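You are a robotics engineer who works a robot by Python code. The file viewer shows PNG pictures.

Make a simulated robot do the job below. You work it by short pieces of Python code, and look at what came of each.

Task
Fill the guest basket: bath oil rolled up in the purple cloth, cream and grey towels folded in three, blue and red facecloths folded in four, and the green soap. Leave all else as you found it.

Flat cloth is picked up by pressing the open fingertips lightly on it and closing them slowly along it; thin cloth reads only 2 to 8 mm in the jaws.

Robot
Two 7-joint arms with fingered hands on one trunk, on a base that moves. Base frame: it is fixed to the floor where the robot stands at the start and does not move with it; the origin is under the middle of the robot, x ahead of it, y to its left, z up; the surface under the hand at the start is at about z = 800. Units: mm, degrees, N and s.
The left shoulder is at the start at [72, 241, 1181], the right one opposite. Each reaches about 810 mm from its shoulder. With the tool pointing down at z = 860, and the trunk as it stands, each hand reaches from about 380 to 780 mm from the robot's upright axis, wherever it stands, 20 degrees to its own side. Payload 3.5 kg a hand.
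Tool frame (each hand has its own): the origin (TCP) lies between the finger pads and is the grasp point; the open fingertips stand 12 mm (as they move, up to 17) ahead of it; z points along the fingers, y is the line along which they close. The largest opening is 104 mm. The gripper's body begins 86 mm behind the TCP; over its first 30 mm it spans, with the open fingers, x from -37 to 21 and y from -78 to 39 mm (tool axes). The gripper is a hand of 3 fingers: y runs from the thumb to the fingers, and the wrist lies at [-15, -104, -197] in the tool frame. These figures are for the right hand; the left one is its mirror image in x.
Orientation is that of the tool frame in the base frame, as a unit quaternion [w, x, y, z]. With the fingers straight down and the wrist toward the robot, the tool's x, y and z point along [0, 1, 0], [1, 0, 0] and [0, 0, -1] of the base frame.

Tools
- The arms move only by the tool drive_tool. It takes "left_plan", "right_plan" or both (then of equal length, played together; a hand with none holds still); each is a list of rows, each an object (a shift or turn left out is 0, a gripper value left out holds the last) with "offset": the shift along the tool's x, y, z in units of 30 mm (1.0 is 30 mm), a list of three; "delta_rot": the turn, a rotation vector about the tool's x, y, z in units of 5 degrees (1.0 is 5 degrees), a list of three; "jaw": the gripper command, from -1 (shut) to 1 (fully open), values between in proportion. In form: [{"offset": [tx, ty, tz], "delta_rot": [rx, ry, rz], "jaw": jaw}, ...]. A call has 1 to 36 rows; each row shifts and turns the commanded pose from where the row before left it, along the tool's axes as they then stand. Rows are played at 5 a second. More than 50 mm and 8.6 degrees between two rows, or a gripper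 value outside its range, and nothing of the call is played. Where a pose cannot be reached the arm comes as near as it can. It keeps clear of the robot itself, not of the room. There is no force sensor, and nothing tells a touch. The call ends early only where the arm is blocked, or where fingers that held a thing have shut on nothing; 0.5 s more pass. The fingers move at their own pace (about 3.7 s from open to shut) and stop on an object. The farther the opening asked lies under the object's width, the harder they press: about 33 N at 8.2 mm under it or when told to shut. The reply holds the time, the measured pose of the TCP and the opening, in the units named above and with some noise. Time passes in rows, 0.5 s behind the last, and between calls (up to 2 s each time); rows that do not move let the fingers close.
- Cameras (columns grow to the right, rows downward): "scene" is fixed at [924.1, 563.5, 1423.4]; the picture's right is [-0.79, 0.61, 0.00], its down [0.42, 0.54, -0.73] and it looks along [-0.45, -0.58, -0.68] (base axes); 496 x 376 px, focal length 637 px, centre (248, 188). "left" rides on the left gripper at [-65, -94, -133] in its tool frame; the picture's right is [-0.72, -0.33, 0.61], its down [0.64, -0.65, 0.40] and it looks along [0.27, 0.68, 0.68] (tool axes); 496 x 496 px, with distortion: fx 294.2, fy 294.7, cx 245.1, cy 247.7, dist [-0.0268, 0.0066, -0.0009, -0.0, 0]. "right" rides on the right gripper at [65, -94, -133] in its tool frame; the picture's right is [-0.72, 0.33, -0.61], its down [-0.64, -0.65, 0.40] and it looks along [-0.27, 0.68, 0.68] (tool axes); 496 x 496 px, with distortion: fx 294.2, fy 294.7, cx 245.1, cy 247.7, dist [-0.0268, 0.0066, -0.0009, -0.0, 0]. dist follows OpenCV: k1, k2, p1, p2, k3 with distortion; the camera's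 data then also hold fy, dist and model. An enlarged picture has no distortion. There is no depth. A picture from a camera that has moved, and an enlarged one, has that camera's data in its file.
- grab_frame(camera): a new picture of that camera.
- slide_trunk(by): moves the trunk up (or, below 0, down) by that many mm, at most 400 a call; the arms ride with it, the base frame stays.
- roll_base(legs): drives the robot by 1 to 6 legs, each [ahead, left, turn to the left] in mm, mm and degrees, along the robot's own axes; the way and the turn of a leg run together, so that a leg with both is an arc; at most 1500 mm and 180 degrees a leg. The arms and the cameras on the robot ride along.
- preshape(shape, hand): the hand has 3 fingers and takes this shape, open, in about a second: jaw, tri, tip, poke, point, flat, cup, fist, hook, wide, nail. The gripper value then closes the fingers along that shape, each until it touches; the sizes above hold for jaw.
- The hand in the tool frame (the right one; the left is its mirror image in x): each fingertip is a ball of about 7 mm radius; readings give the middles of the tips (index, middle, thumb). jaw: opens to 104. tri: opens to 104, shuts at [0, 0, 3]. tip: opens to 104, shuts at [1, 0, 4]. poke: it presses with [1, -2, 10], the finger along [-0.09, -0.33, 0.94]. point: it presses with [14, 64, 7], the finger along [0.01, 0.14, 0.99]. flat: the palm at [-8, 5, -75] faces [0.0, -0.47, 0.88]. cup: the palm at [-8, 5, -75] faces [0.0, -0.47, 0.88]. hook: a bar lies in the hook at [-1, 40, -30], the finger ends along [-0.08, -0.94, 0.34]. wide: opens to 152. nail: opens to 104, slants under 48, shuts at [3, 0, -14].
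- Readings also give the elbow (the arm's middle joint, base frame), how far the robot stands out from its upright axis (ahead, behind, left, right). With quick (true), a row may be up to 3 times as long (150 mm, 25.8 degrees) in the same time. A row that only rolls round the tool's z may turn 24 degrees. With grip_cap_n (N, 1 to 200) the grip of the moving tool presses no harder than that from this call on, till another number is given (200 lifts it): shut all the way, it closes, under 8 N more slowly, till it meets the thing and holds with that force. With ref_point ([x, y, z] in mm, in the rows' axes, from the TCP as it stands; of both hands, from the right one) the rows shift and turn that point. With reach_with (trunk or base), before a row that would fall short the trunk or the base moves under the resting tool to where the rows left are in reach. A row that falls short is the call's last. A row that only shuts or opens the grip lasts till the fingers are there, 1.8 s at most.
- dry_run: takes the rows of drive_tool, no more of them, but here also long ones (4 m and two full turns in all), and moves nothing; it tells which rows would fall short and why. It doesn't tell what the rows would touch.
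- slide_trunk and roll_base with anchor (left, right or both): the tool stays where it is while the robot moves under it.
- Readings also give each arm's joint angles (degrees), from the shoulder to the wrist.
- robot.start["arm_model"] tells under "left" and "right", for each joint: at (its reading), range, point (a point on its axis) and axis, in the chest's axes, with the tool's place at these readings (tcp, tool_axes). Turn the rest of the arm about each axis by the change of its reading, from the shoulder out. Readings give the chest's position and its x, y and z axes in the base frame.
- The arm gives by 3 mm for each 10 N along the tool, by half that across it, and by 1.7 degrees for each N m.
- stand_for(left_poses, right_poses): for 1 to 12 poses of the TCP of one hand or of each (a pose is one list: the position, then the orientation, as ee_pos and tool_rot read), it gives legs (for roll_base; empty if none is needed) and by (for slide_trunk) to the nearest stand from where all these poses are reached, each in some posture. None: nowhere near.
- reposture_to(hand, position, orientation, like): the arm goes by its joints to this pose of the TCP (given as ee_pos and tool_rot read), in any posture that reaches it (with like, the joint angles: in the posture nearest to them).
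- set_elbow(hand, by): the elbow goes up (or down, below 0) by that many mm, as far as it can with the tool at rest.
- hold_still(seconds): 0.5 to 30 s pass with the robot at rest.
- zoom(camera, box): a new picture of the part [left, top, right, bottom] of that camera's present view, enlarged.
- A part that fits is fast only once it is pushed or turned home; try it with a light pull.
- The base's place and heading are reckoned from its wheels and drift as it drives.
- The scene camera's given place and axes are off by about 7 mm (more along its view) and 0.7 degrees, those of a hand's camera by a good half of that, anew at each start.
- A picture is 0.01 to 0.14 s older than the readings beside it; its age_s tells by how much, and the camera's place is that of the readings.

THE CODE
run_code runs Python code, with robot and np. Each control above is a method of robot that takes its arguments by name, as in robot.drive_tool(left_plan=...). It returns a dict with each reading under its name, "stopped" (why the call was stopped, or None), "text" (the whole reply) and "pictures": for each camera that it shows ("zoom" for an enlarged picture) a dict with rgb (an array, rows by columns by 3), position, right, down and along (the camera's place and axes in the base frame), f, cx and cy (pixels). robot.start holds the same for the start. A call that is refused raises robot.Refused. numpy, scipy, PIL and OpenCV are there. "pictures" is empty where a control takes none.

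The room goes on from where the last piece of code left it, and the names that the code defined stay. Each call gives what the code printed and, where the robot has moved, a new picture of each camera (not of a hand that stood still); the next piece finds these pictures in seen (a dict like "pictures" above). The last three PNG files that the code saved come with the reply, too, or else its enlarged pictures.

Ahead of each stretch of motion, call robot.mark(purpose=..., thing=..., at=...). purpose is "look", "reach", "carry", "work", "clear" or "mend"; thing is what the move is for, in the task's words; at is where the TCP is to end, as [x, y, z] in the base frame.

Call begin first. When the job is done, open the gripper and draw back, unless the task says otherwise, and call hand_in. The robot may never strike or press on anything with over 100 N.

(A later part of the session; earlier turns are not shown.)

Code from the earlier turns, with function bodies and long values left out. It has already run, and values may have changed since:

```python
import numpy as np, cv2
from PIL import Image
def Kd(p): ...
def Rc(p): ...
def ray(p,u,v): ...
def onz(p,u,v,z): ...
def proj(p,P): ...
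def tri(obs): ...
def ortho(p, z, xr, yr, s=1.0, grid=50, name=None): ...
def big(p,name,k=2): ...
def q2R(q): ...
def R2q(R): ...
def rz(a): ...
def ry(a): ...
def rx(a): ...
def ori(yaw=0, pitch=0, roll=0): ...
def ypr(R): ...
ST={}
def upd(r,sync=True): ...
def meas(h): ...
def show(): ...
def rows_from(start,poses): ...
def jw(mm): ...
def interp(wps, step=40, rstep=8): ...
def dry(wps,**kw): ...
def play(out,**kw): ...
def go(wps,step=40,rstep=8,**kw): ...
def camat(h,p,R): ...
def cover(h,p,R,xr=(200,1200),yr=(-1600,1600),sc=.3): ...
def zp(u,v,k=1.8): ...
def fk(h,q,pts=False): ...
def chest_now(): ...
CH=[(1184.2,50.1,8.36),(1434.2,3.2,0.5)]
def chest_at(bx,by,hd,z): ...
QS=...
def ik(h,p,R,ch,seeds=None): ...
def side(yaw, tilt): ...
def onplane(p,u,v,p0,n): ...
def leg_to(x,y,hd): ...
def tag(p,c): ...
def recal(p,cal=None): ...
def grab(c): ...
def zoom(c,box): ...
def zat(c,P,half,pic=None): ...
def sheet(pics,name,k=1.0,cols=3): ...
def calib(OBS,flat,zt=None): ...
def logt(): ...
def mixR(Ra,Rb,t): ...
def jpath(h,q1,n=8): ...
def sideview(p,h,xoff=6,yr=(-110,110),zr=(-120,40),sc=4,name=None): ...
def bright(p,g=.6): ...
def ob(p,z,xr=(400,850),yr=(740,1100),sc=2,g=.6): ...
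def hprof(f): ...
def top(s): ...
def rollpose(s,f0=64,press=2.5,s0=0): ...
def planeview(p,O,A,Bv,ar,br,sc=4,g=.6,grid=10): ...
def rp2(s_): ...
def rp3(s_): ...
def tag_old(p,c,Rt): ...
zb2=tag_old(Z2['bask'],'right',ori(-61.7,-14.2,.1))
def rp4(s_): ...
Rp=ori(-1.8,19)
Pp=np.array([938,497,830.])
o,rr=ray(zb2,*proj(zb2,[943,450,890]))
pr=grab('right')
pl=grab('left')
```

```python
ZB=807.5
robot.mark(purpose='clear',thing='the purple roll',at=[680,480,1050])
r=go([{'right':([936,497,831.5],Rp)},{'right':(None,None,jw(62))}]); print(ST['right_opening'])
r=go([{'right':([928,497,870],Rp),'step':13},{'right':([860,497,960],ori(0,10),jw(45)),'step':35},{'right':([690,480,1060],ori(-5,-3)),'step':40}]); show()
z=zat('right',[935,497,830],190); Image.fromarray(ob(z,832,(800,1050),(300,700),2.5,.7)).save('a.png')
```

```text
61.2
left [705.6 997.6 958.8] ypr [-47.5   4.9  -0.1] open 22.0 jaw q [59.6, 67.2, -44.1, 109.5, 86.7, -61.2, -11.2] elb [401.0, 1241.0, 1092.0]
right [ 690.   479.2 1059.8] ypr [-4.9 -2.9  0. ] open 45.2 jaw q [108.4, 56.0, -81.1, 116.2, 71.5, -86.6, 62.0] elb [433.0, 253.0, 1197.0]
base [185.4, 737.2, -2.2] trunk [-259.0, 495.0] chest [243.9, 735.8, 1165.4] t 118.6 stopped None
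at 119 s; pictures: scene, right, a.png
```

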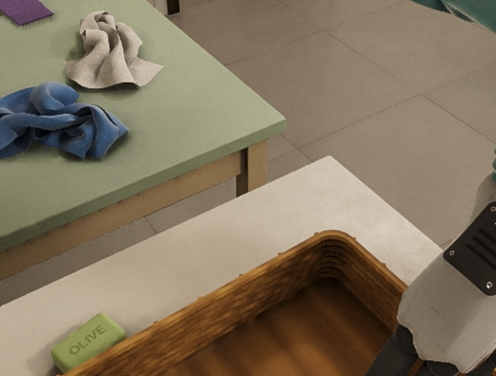

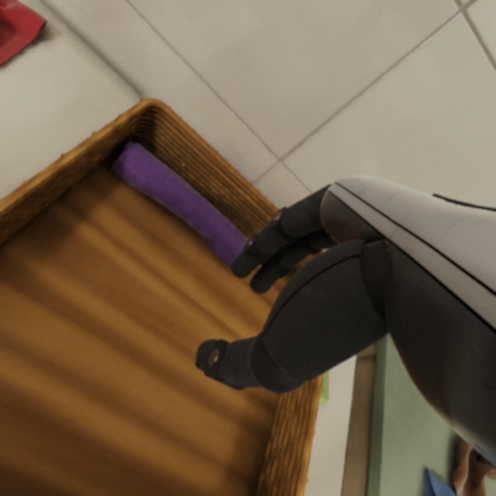

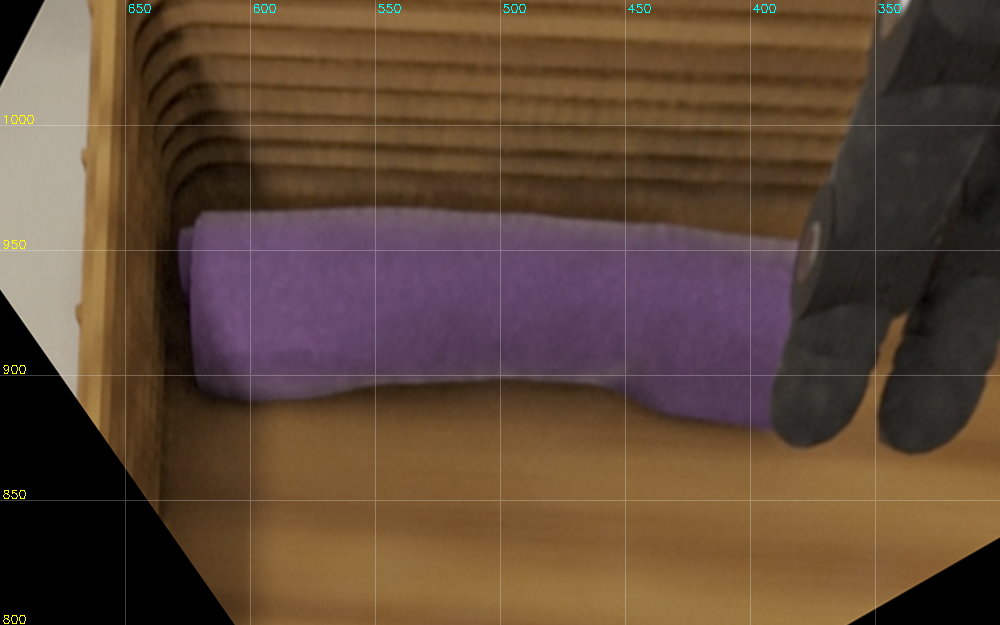

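```python
print(CH)
import time
for zc_ in(1230,1290):
  for bx in(70,110):
    ch=chest_at(bx,1200,-3,zc_);out=[]
    for x,z_,pt in[(400,1100,0),(400,1000,0),(470,812,0),(780,812,0),(800,960,0),(600,1200,20),(600,1280,35)]:
        e,q,el=ik('right',[x,1060,z_],ori(-3,pt),ch); out.append((x,z_,e,int(q[3]),int(q[5])))
    print(zc_,bx,out)
```

```text
[(1184.2, 50.1, 8.36), (1434.2, 3.2, 0.9), (1165.1, 58.3, 9.36)]
1230 70 [(400, 1100, 17.4, 142, -113), (400, 1000, 25.2, 142, -113), (470, 812, 0.0, 118, -83), (780, 812, 24.4, 11, -34), (800, 960, 9.9, 11, -48), (600, 1200, 0.0, 115, -96), (600, 1280, 0.0, 119, -105)]
1230 110 [(400, 1100, 39.1, 142, -113), (400, 1000, 49.1, 142, -113), (470, 812, 0.0, 125, -86), (780, 812, 0.0, 29, -47), (800, 960, 0.0, 46, -67), (600, 1200, 0.0, 124, -99), (600, 1280, 0.0, 127, -96)]
1290 70 [(400, 1100, 15.7, 142, -113), (400, 1000, 3.7, 142, -113), (470, 812, 0.0, 105, -72), (780, 812, 59.2, 11, -25), (800, 960, 30.6, 11, -40), (600, 1200, 0.0, 116, -91), (600, 1280, 0.0, 121, -101)]
1290 110 [(400, 1100, 39.8, 142, -113), (400, 1000, 29.4, 142, -113), (470, 812, 0.0, 112, -75), (780, 812, 28.4, 11, -28), (800, 960, 0.6, 12, -47), (600, 1200, 0.0, 125, -95), (600, 1280, 0.0, 130, -106)]
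at 119 s; pictures: none, as the robot has not moved
```

```python
robot.mark(purpose='reach',thing='cream towel',at=[560,1110,815])
r=upd(robot.slide_trunk(by=65))
r=upd(robot.roll_base(legs=[leg_to(100,1215,-3)])); show()
W=[{'right':([545,1040,990],ori(35,-3),jw(50)),'left':([540,1440,1000],ori(-45,-3),jw(50))}]
print(dry(W))
ims=[cover(h,*W[0][h][:2],(300,1200),(700,1800),.5) for h in('left','right')]
Image.fromarray(np.hstack(ims)).save('cov.png')
```

```text
left [ 620.5 1473.5 1023.9] ypr [-48.4   4.9  -0. ] open 22.0 jaw q [50.1, 58.4, -31.5, 104.9, 81.4, -70.1, -13.9] elb [319.0, 1701.0, 1121.0]
right [ 598.1  955.8 1124.4] ypr [-5.8 -3.   0.1] open 45.2 jaw q [82.2, 47.3, -51.6, 111.2, 60.2, -100.8, 52.6] elb [349.0, 761.0, 1190.0]
base [100.4, 1223.8, -3.3] trunk [-323.0, 431.0] chest [136.0, 1220.3, 1229.1] t 122.9 stopped None
every row is in reach
left fingertips at the last pose, as now bent (base frame): [[549.0, 1423.0, 995.0], [561.0, 1435.0, 995.0], [526.0, 1455.0, 998.0]]
right fingertips at the last pose, as now bent (base frame): [[565.0, 1062.0, 985.0], [575.0, 1048.0, 985.0], [520.0, 1023.0, 989.0]]
at 123 s; pictures: scene, right, left, cov.png
```

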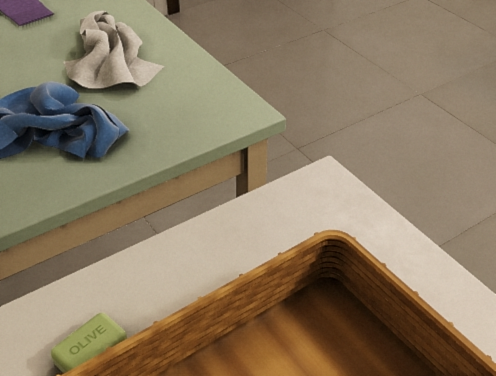

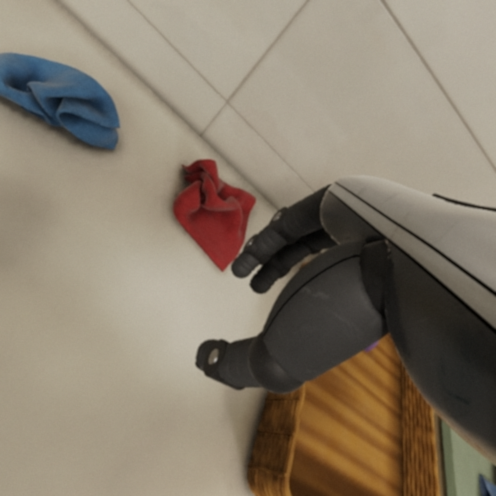

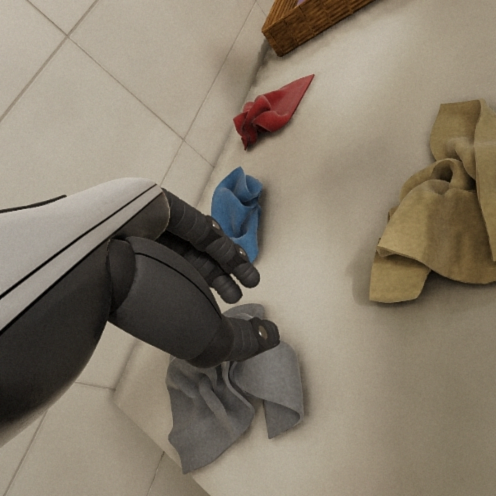

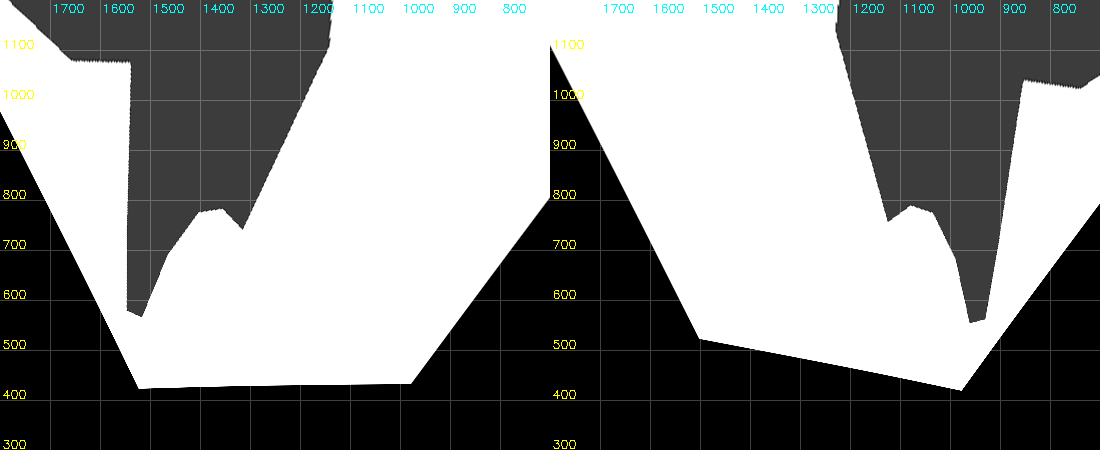

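```python
CH.append((1229.1,35.7,6.3))
Z5={'blueR':zat('right',[930,1250,820],170),'redR':zat('right',[950,920,820],170),'blueL':zat('left',[930,1250,820],170),'greyL':zat('left',[860,1530,820],200)}
W=[{'right':([520,1040,980],ori(38,-3),jw(50)),'left':([520,1430,990],ori(-45,-3),jw(50))}]
r=go(W,step=35); show()
pl=grab('left');pr=grab('right')
zl=zat('left',[550,1250,820],220,pl);zr=zat('right',[550,1250,820],220,pr)
sheet([bright(zl,.8),bright(zr,.8)],'a.png',1.8,2)
Image.fromarray(np.vstack([ob(zl,820,(430,680),(1050,1480),2.2,.8),ob(zr,820,(430,680),(1050,1480),2.2,.8)])).save('b.png')
```

```text
left [ 519.9 1430.7  989.9] ypr [-45.   -3.   -0.1] open 48.3 jaw q [42.5, 63.3, -34.9, 129.3, 69.5, -73.2, 11.1] elb [291.0, 1716.0, 1120.0]
right [ 519.5 1040.9  980.3] ypr [38.  -3.1  0.1] open 49.4 jaw q [60.4, 52.7, -57.0, 125.8, 61.0, -73.2, 24.0] elb [302.0, 745.0, 1121.0]
base [100.3, 1224.3, -3.3] trunk [-323.0, 431.0] chest [136.0, 1221.1, 1229.1] t 124.6 stopped None
at 125 s; pictures: scene, right, left, a.png, b.png
```

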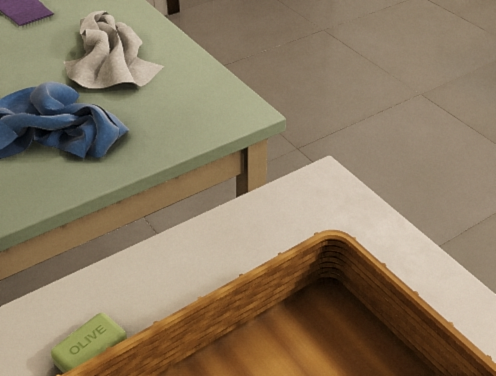

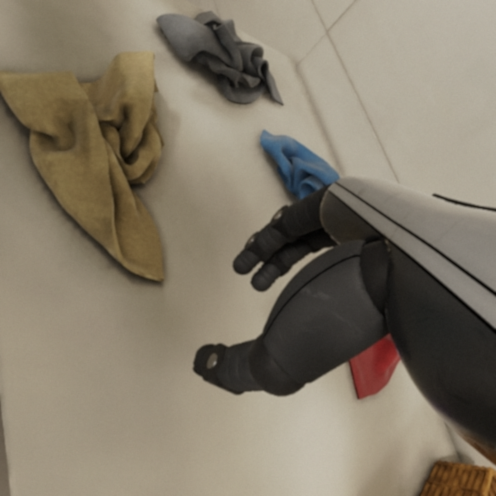

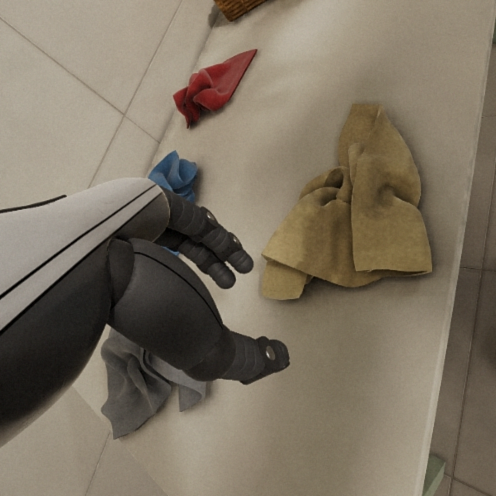

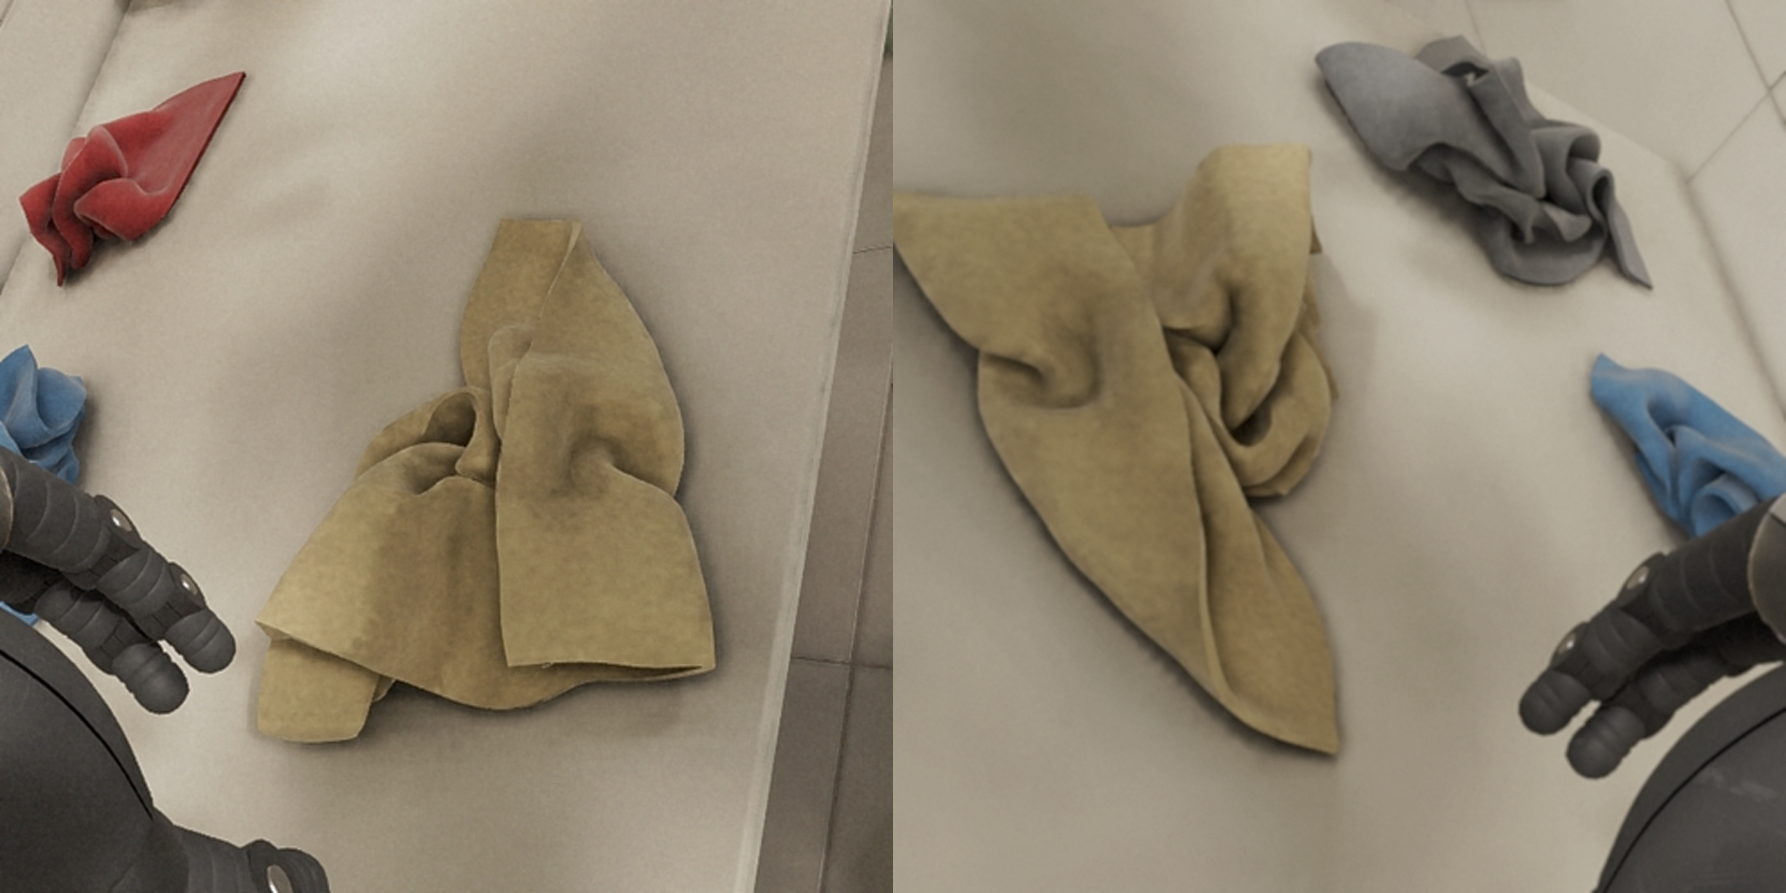

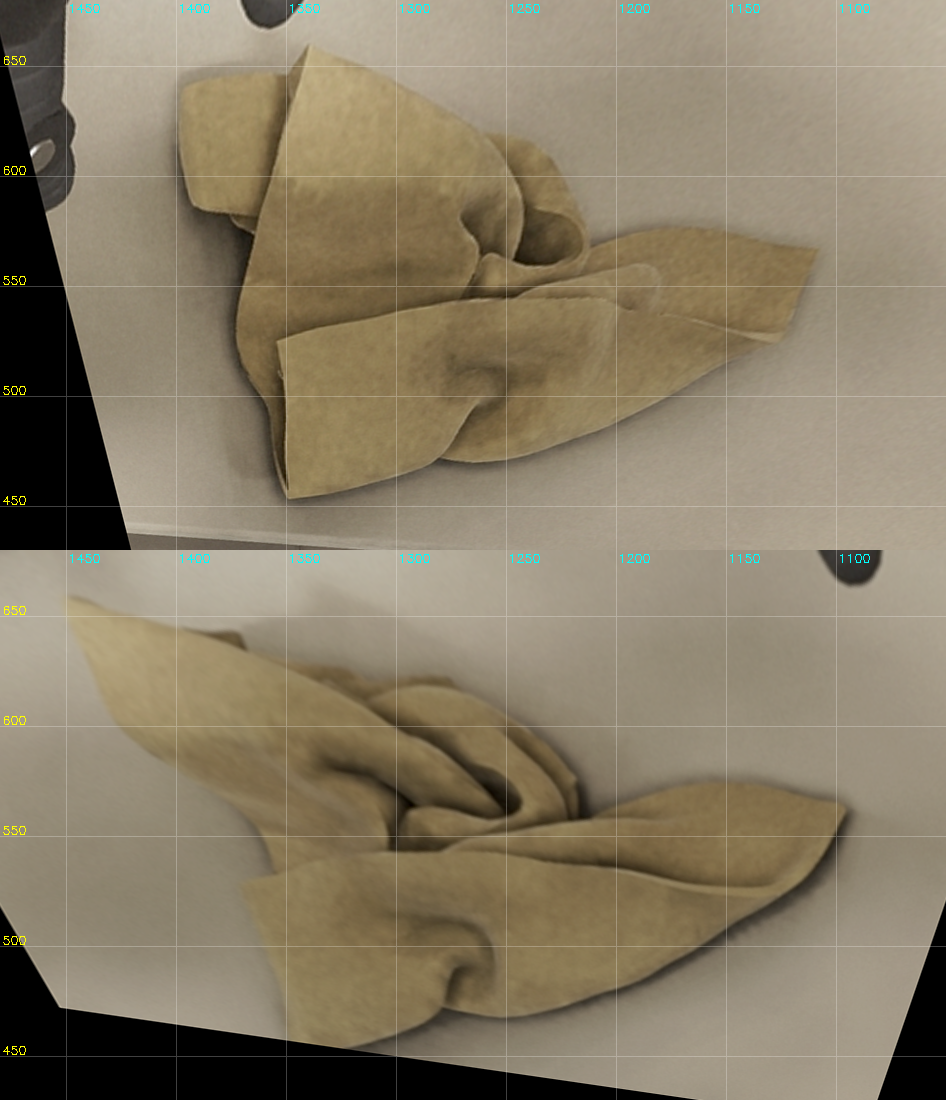

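```python
def T2(a,b,k=1.8,off=893,pa=None,pb=None):
    X,e=tri([(pa or zl,*zp(*a,k)),(pb or zr,*zp(b[0]-off,b[1],k))]);return X.round(1),e
print('A',T2((500,219),(1337,752)));print('B',T2((508,666),(1091,197)));print('red1',onz(zl,*zp(244,73),803).round(1))
a=zat('left',[520,1350,825],70,pl);b=zat('right',[560,1120,810],70,pr)
sheet([bright(a,.8),bright(b,.8)],'a.png',1.7,2)
```

```text
A (array([ 570.6, 1097.8,  809.6]), [1.6, 1.6])
B (array([ 523.1, 1357.5,  830.8]), [1.8, 1.8])
red1 [836. 836. 803.]
at 125 s; pictures: a.png
```

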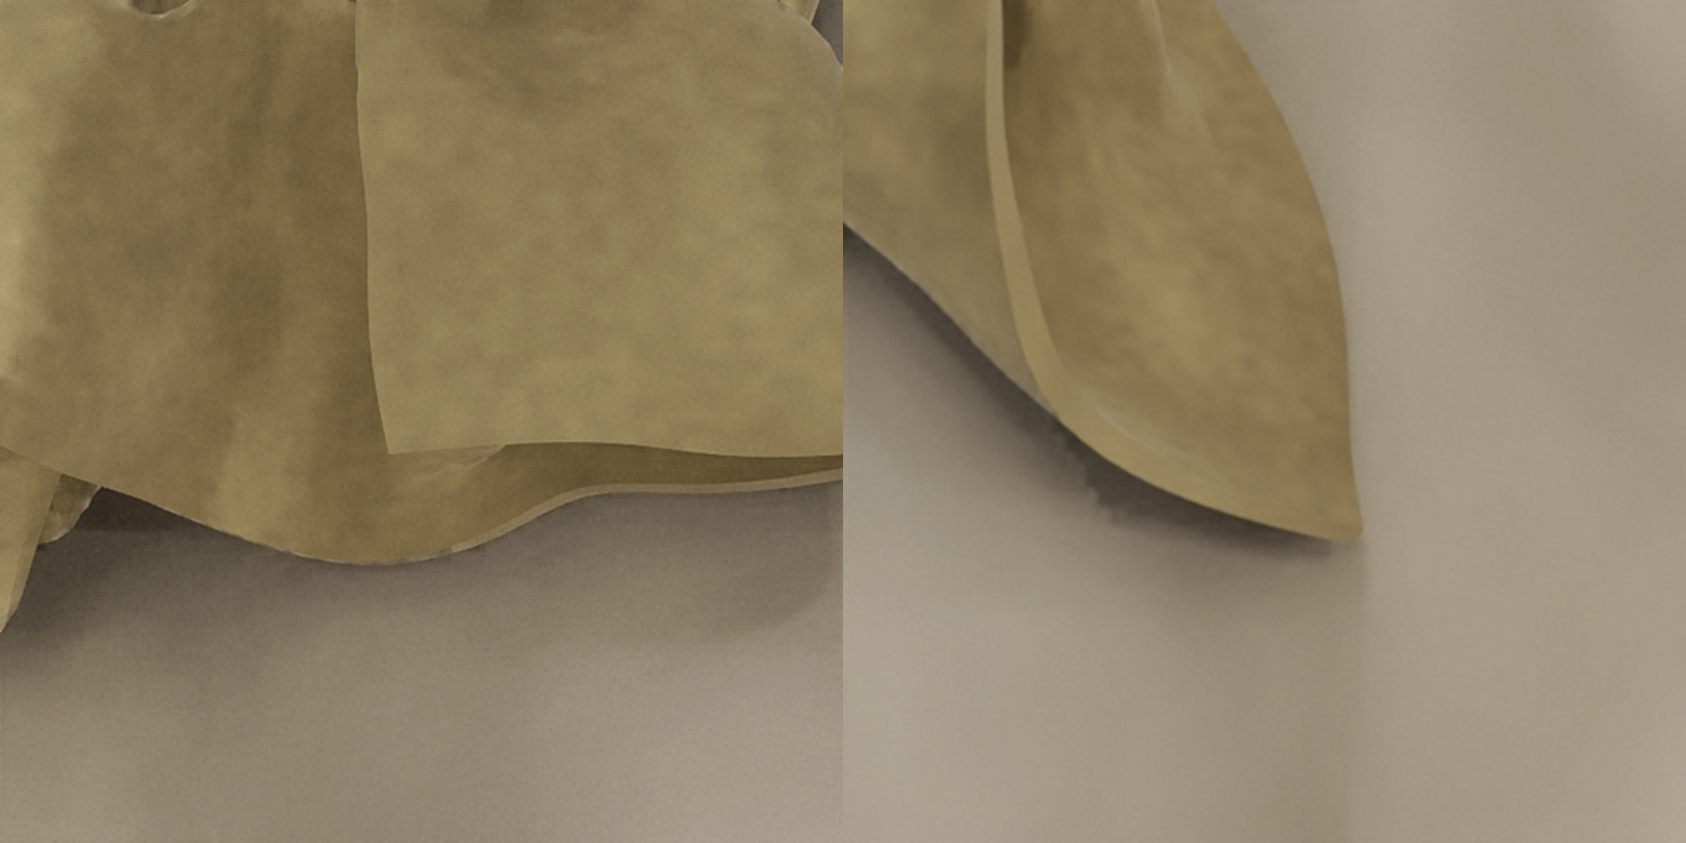

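```python
PA=np.array([560,1118.5,812.]);RA=ori(88,5)
W=[{'right':([550,1095,880],ori(75,3),jw(44))},{'right':(PA+[0,0,22],RA)}]
print(dry(W+[{'right':(PA,RA)},{'right':([600,1120,1000],ori(50,5))},{'right':([620,1100,1230],ori(15,25))}]))
robot.mark(purpose='reach',thing='cream towel, first corner',at=[float(a) for a in PA])
r=go(W,step=30,grip_cap_n=15)
r=go([{'right':(PA+[0,0,7],RA),'step':8},{'right':(PA,RA),'step':3.5}]); show(); print(ST['right_fingertips'])
pr=grab('right');pl=grab('left')
sheet([bright(zat('right',PA,70,pr),.7),bright(zat('left',PA,70,pl),.7)],'a.png',1.5,2)
```

```text
every row is in reach
right fingertips at the last pose, as now bent (base frame): [[648.0, 1114.0, 1240.0], [652.0, 1098.0, 1240.0], [592.0, 1093.0, 1213.0]]
left [ 519.5 1430.7  990.2] ypr [-45.1  -3.   -0.1] open 48.3 jaw q [42.6, 63.3, -34.8, 129.3, 69.6, -73.3, 11.2] elb [292.0, 1716.0, 1119.0]
right [ 560.7 1118.5  814.6] ypr [88.1  5.  -0. ] open 44.5 jaw q [53.9, 30.1, -65.5, 78.8, 91.1, -58.2, -61.1] elb [345.0, 840.0, 1050.0]
base [100.3, 1224.3, -3.3] trunk [-323.0, 431.0] chest [135.7, 1221.1, 1228.4] t 128.2 stopped None
[[6.0, 28.3, 4.1], [-10.9, 29.0, 2.9], [-0.3, -29.8, 3.7]]
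at 128 s; pictures: scene, right, a.png
```

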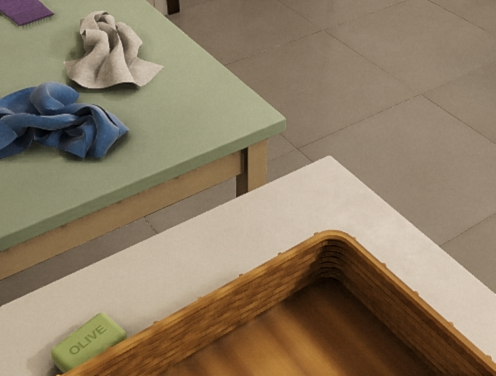

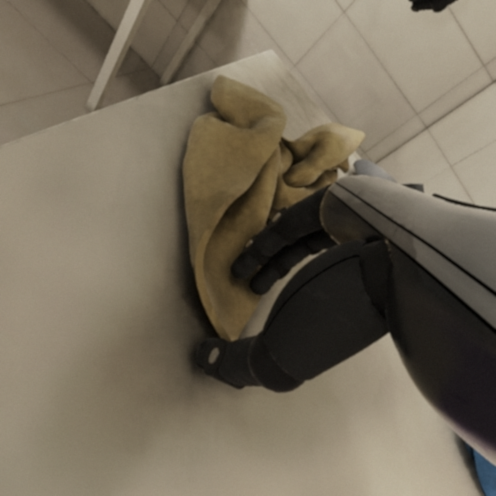

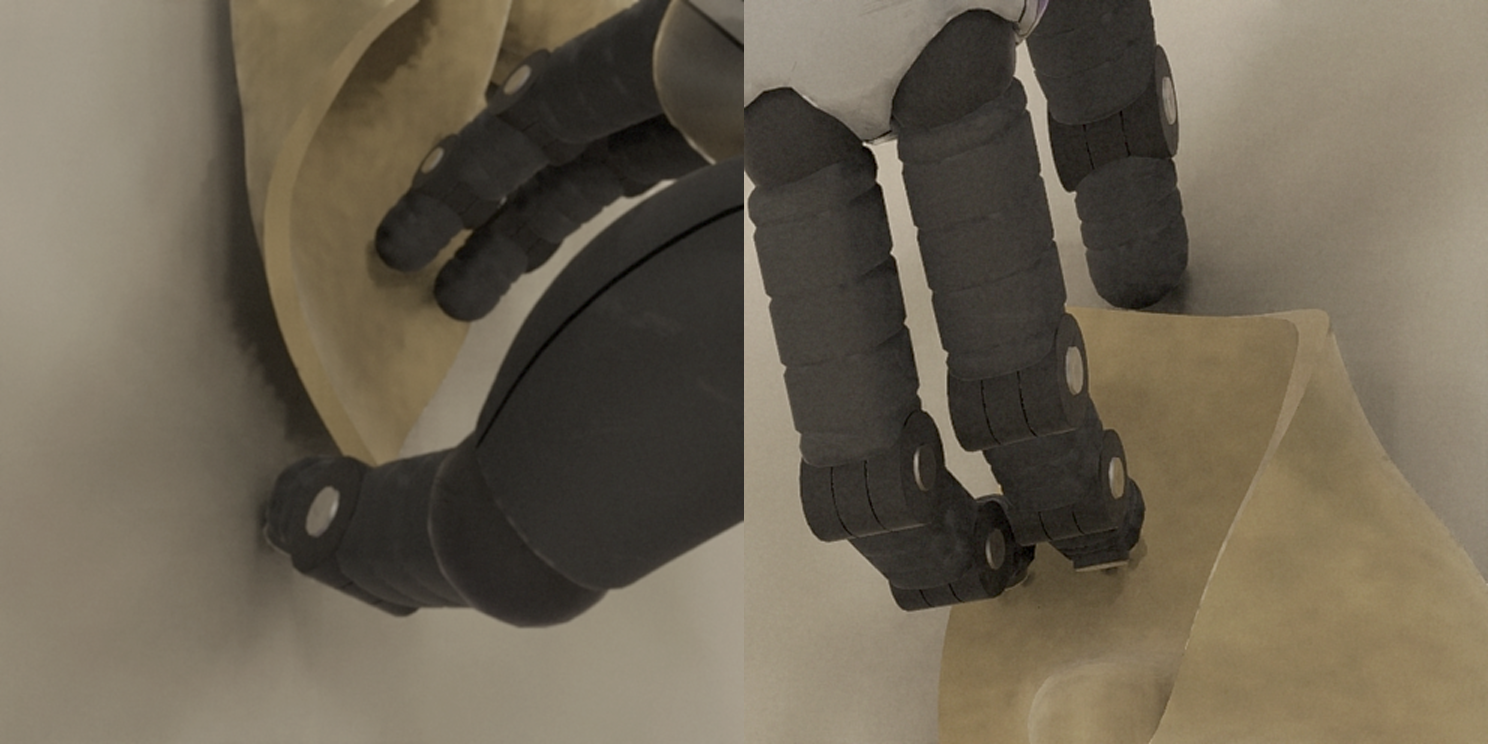

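```python
r=go([{'right':(None,None,jw(o))} for o in(36,28)]+[{'right':(None,None,-1),'n':2}]); print(ST['right_opening'],ST['right_fingertips'])
pr=grab('right');pl=grab('left')
a=[bright(zat('right',PA,70,pr),.7),bright(zat('left',PA,70,pl),.7)]
sheet(a,'a.png',1.5,2)
```

```text
14.1 [[5.3, 10.0, 1.2], [-11.6, 11.5, 2.0], [2.4, -5.1, 0.4]]
at 130 s; pictures: scene, right, a.png
```

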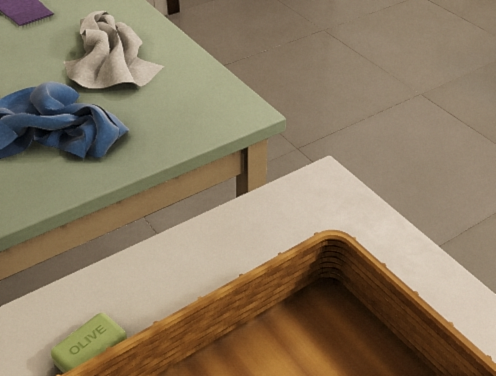

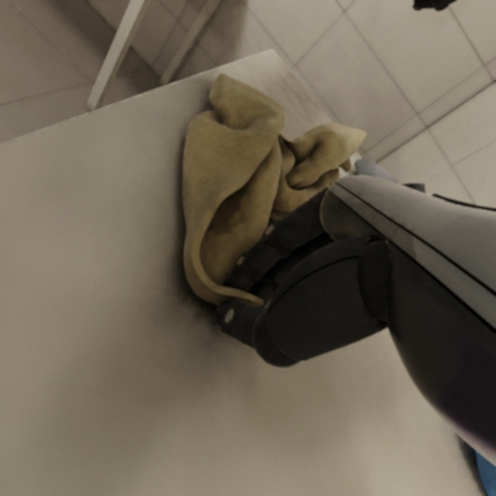

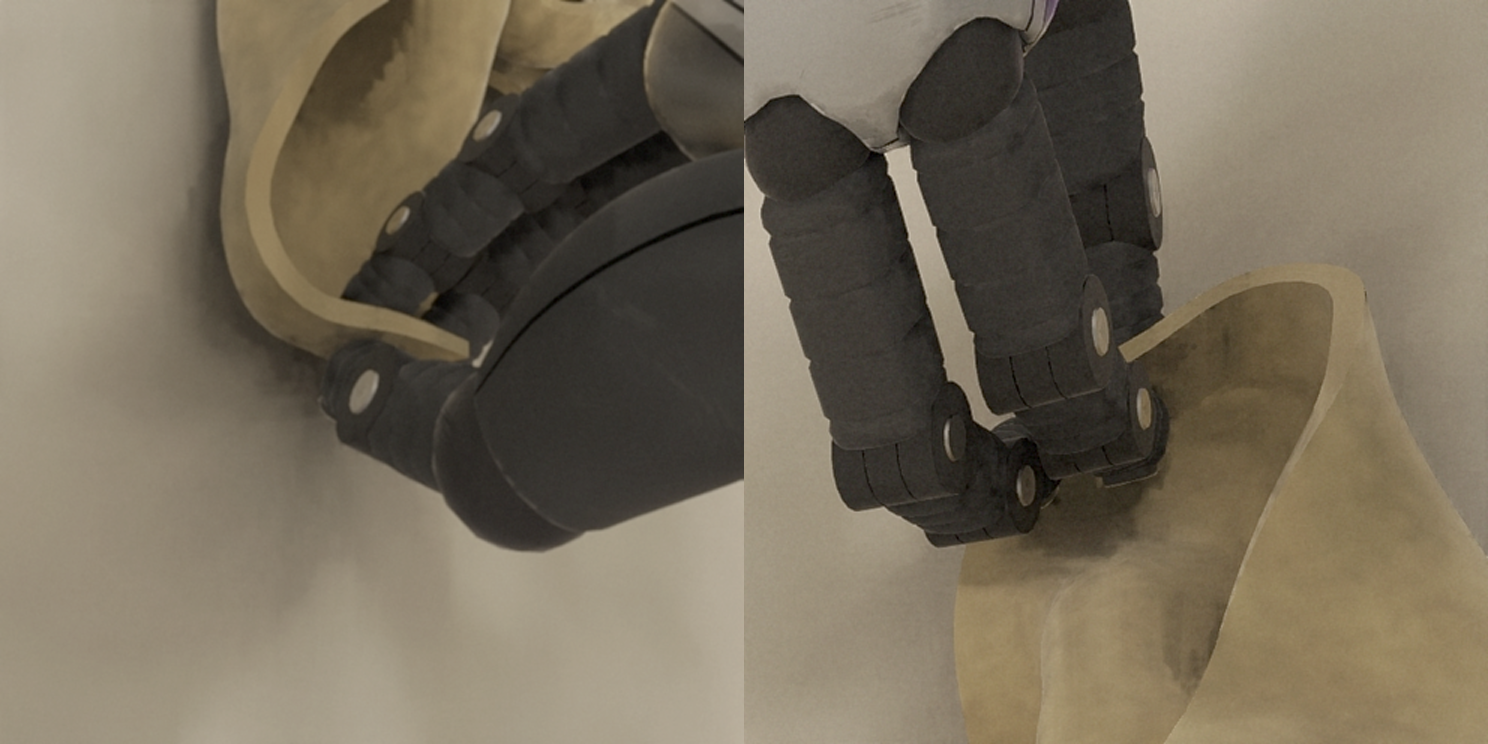

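```python
robot.mark(purpose='work',thing='cream towel: lift by one corner to free the next',at=[620,1150,1230])
W=[{'right':(PA+[0,3,25],RA),'step':9},{'right':([570,1135,930],ori(70,5)),'step':25},{'right':([600,1150,1080],ori(40,10))},{'right':([620,1150,1210],ori(15,18))}]
r=go(W,step=30); show()
pr=grab('right');pl=grab('left')
sheet([bright(pl,.8),bright(pr,.8)],'a.png',1.7,2)
```

```text
left [ 519.8 1430.5  990. ] ypr [-45.1  -3.   -0.1] open 48.3 jaw q [42.4, 63.3, -34.9, 129.2, 69.4, -73.1, 11.1] elb [291.0, 1716.0, 1120.0]
right [ 619.9 1148.7 1210.3] ypr [15.1 18.  -0.2] open 7.6 jaw q [90.1, 23.9, -54.8, 112.0, 46.8, -94.3, 52.7] elb [421.0, 863.0, 1214.0]
base [100.3, 1224.3, -3.3] trunk [-323.0, 431.0] chest [135.6, 1221.0, 1229.9] t 134.1 stopped None
at 135 s; pictures: scene, right, a.png
```

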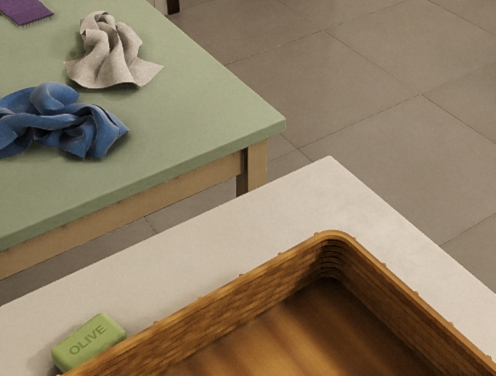

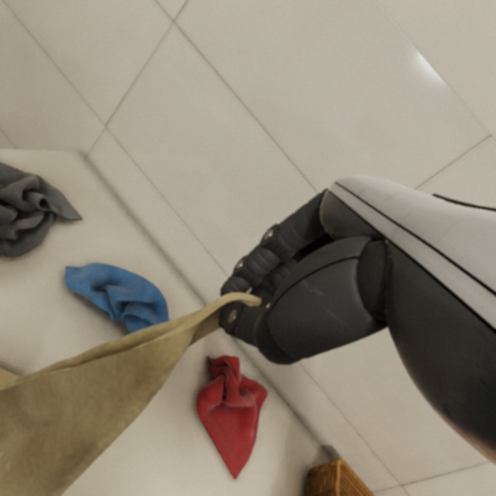

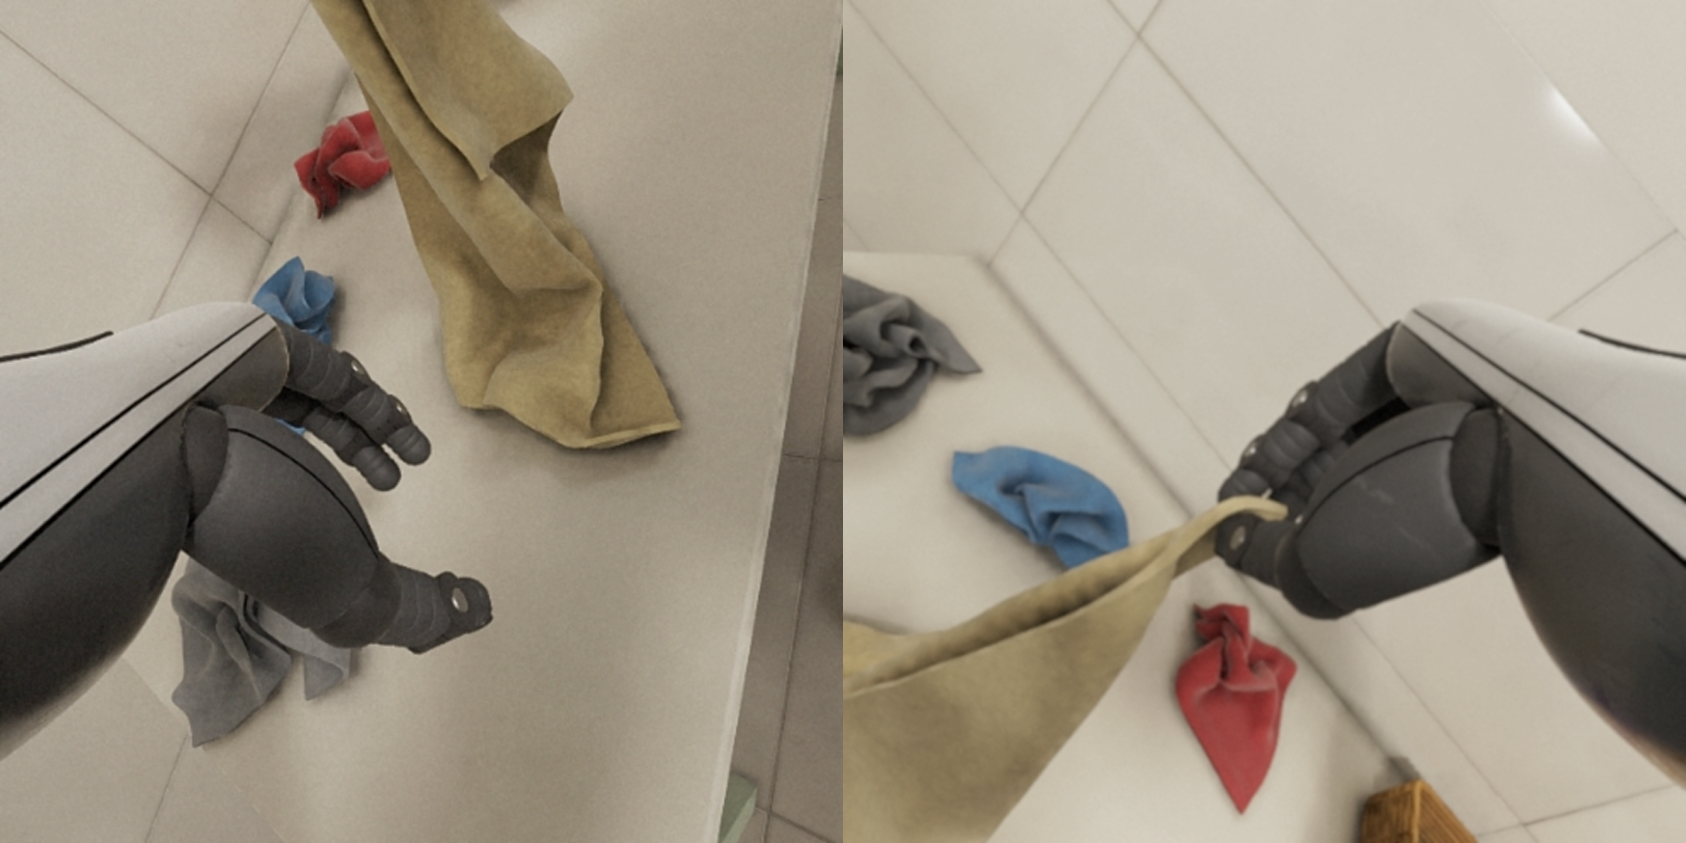

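```python
zB1=zoom('left',[200,0,400,200]); big(dict(rgb=bright(zB1,.8)),'a.png',1.8)
o,rr=ray(pl,*zp(480,180,1.7));PAh=meas('right')[0]
for t in range(200,420,20):
    X=o+rr*t;print(t,X.round(0),round(np.linalg.norm(X-PAh)))
```

```text
200 [ 511. 1314. 1021.] 274
220 [ 521. 1301. 1010.] 270
240 [ 531. 1287.  999.] 267
260 [ 541. 1274.  989.] 266
280 [ 551. 1260.  978.] 267
300 [ 561. 1247.  967.] 269
320 [ 571. 1233.  956.] 273
340 [ 581. 1220.  945.] 278
360 [ 591. 1207.  934.] 284
380 [ 601. 1193.  923.] 291
400 [ 611. 1180.  912.] 300
at 137 s; pictures: a.png
```

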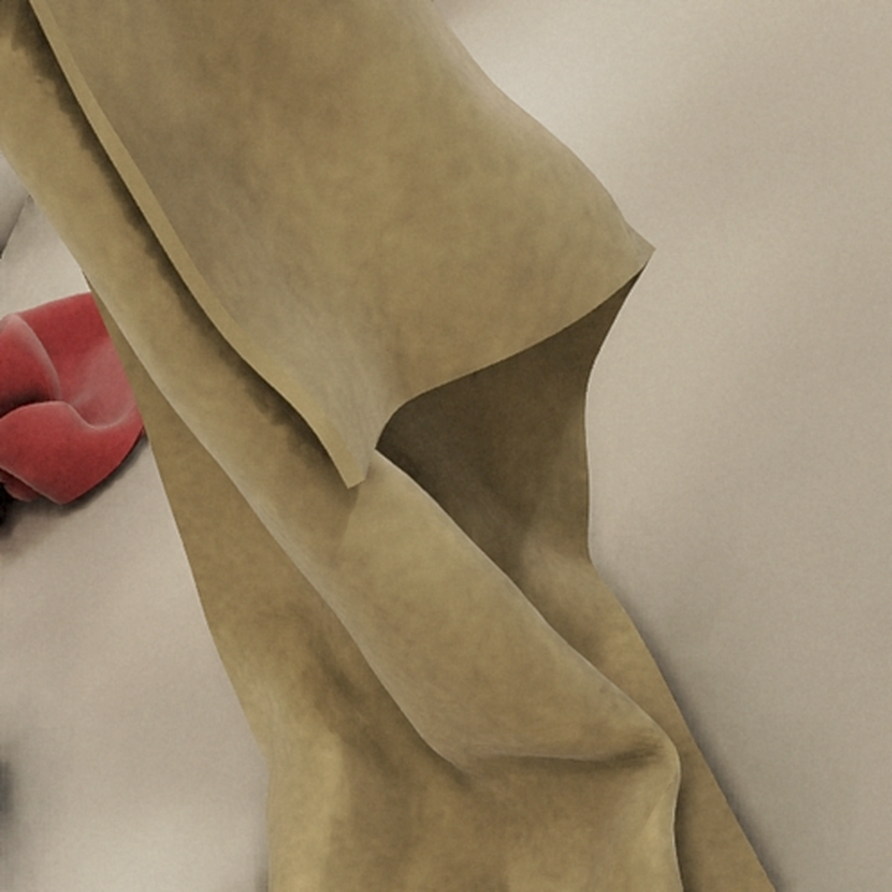

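```python
robot.mark(purpose='reach',thing='cream towel, second corner',at=[590,1225,950])
W=[{'left':([640,1350,960],ori(-30,0,-55),jw(44))}]
print(dry(W)); print(camat('left',np.array(W[0]['left'][0],float),W[0]['left'][1])['position'],proj(camat('left',np.array(W[0]['left'][0],float),W[0]['left'][1]),[580,1220,945]))
for yw,ro in[(-30,-55),(-45,-60),(-20,-40),(-50,-40)]:
    c=camat('left',np.array([640,1350,960.]),ori(yw,0,ro));print(yw,ro,c['position'].round(),proj(c,[580,1220,945]).round(),ik('left',[640,1350,960],ori(yw,0,ro),chest_now(),[ST['left_joint angles']]+QS['l']))
```

```text
every row is in reach
left fingertips at the last pose, as now bent (base frame): [[664.0, 1329.0, 962.0], [669.0, 1337.0, 949.0], [610.0, 1365.0, 958.0]]
[ 594.15687396 1459.24471072 1089.79037319] [394.03587417 284.83060934]
-30 -55 [ 594. 1459. 1090.] [394. 285.] (0.0, array([ 48.,  37., -37.,  72., 107., -65.,  -3.]), array([ 363., 1618., 1058.]))
-45 -60 [ 632. 1475. 1083.] [354. 266.] (0.0, array([ 62.,  27., -43.,  43., 115., -85., -22.]), array([ 416., 1565., 1087.]))
-20 -40 [ 564. 1416. 1104.] [445. 275.] (0.0, array([ 49.,  46., -44.,  93.,  85., -52.,  21.]), array([ 347., 1654., 1077.]))
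-50 -40 [ 607. 1445. 1104.] [368. 219.] (0.0, array([ 69.,  36., -63.,  61., 117., -71., -23.]), array([ 413., 1605., 1121.]))
at 137 s; pictures: scene
```

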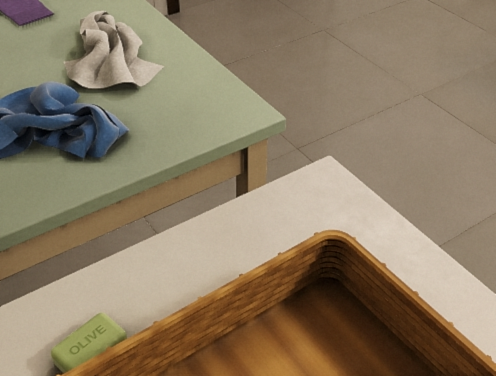

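```python
r=go([{'left':([640,1350,960],ori(-38,0,-55),jw(44))}],step=30); show()
pl=grab('left'); zB2=zat('left',[580,1215,960],115,pl)
im=bright(zB2,.8).copy()
def epi(im,pa,uv,pb,ts=range(150,600,10),col=(255,0,0)):
    o,rr=ray(pa,*uv)
    for t in ts:
        q=proj(pb,o+rr*t)
        if np.all(np.isfinite(q)): cv2.circle(im,(int(round(q[0])),int(round(q[1]))),1,col,-1)
epi(im,zB1,zp(353,487),zB2); epi(im,zB1,zp(654,249),zB2,col=(0,0,255))
big(dict(rgb=im),'a.png',1.8)
```

```text
left [ 639.7 1350.1  960.8] ypr [-38.3   0.1 -55.2] open 43.7 jaw q [52.4, 30.5, -32.1, 60.8, 104.1, -77.7, -11.2] elb [386.0, 1588.0, 1060.0]
right [ 619.8 1149.1 1210.2] ypr [15.1 18.   0. ] open 7.6 jaw q [90.0, 23.9, -54.8, 112.0, 46.8, -94.2, 52.8] elb [421.0, 863.0, 1213.0]
base [100.3, 1224.3, -3.3] trunk [-323.0, 431.0] chest [135.6, 1221.2, 1230.0] t 138.7 stopped None
at 139 s; pictures: scene, left, a.png
```

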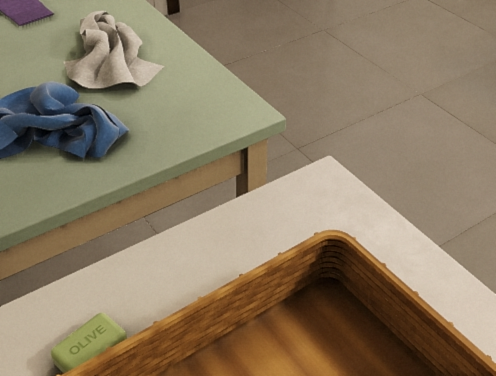

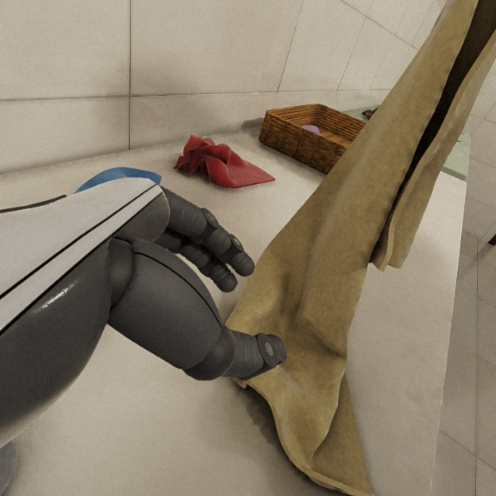

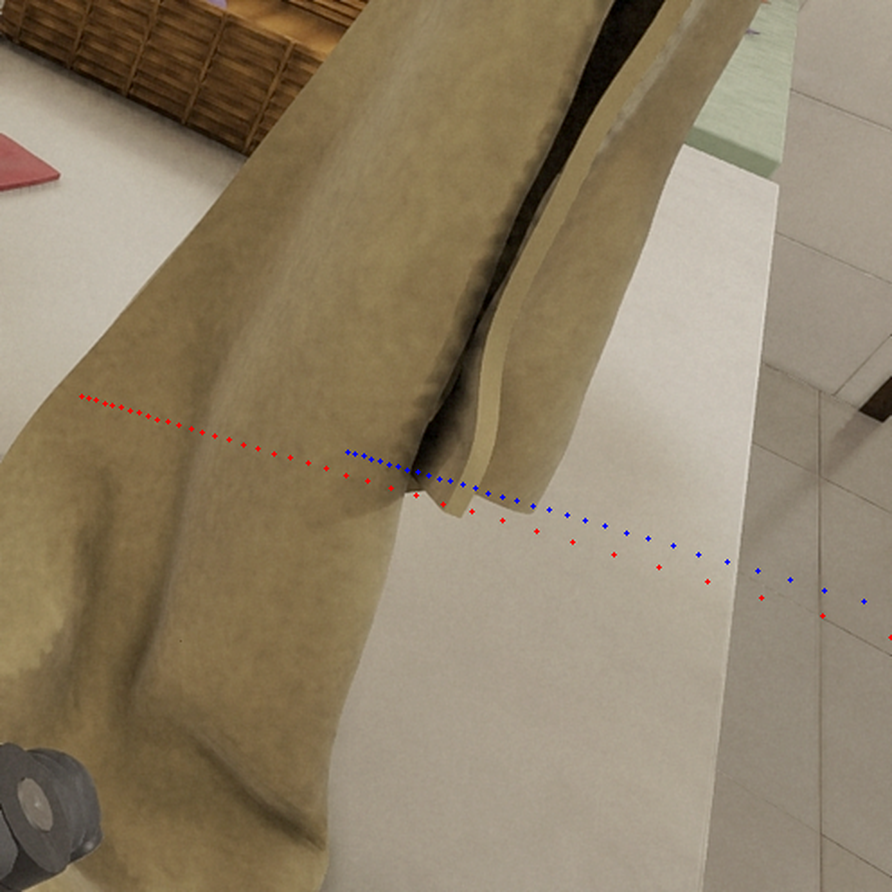

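```python
def curve_tri(pa,pts,pb,poly,k=1.8):
    poly=np.array([zp(*q,k) for q in poly]);d=np.r_[0,np.cumsum(np.linalg.norm(np.diff(poly,axis=0),axis=1))]
    s_=np.linspace(0,d[-1],400);dense=np.stack([np.interp(s_,d,poly[:,0]),np.interp(s_,d,poly[:,1])],1)
    out=[]
    for q in pts:
        o,rr=ray(pa,*zp(*q,k));ts=np.arange(80,900,.5);uv=proj(pb,o+rr*ts[:,None])
        D=np.nan_to_num(np.linalg.norm(uv[:,None]-dense[None],axis=2),nan=1e9).min(1);i=D.argmin();out.append(o+rr*ts[i]);print(q,out[-1].round(1),round(D[i],1))
    return np.array(out)
print(tri([(zB1,*zp(353,487)),(zB2,*zp(457,516))]));print(tri([(zB1,*zp(654,249)),(zB2,*zp(532,512))]))
E=curve_tri(zB1,[(320,425),(250,358),(185,272),(115,150),(45,15)],zB2,[(457,516),(482,450),(492,350),(530,265),(585,165),(640,65),(685,0)])
print(camat('left',*meas('left'))['position'])
```

```text
(array([ 575.52777969, 1232.9362213 ,  952.9818926 ]), [0.9, 0.9])
(array([ 542.27992904, 1122.12357056,  902.35321495]), [1.0, 1.0])
(320, 425) [ 578.6 1225.6  966.5] 0.2
(250, 358) [ 587.1 1220.6  984.2] 0.4
(185, 272) [ 590.9 1216.4 1004.7] 0.4
(115, 150) [ 592.4 1210.  1028.6] 0.4
(45, 15) [ 593.5 1202.4 1051.1] 0.3
[ 610.25193577 1465.40919106 1090.09865417]
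at 139 s; pictures: none, as the robot has not moved
```

```python
Image.fromarray(np.vstack([np.hstack([ortho(dict(p_,rgb=bright(p_,.8)),zz,(520,700),(1130,1310),2.6,20) for zz in(935,960,985)]) for p_ in(zB1,zB2)])).save('a.png')
```

```text
at 139 s; pictures: a.png
```

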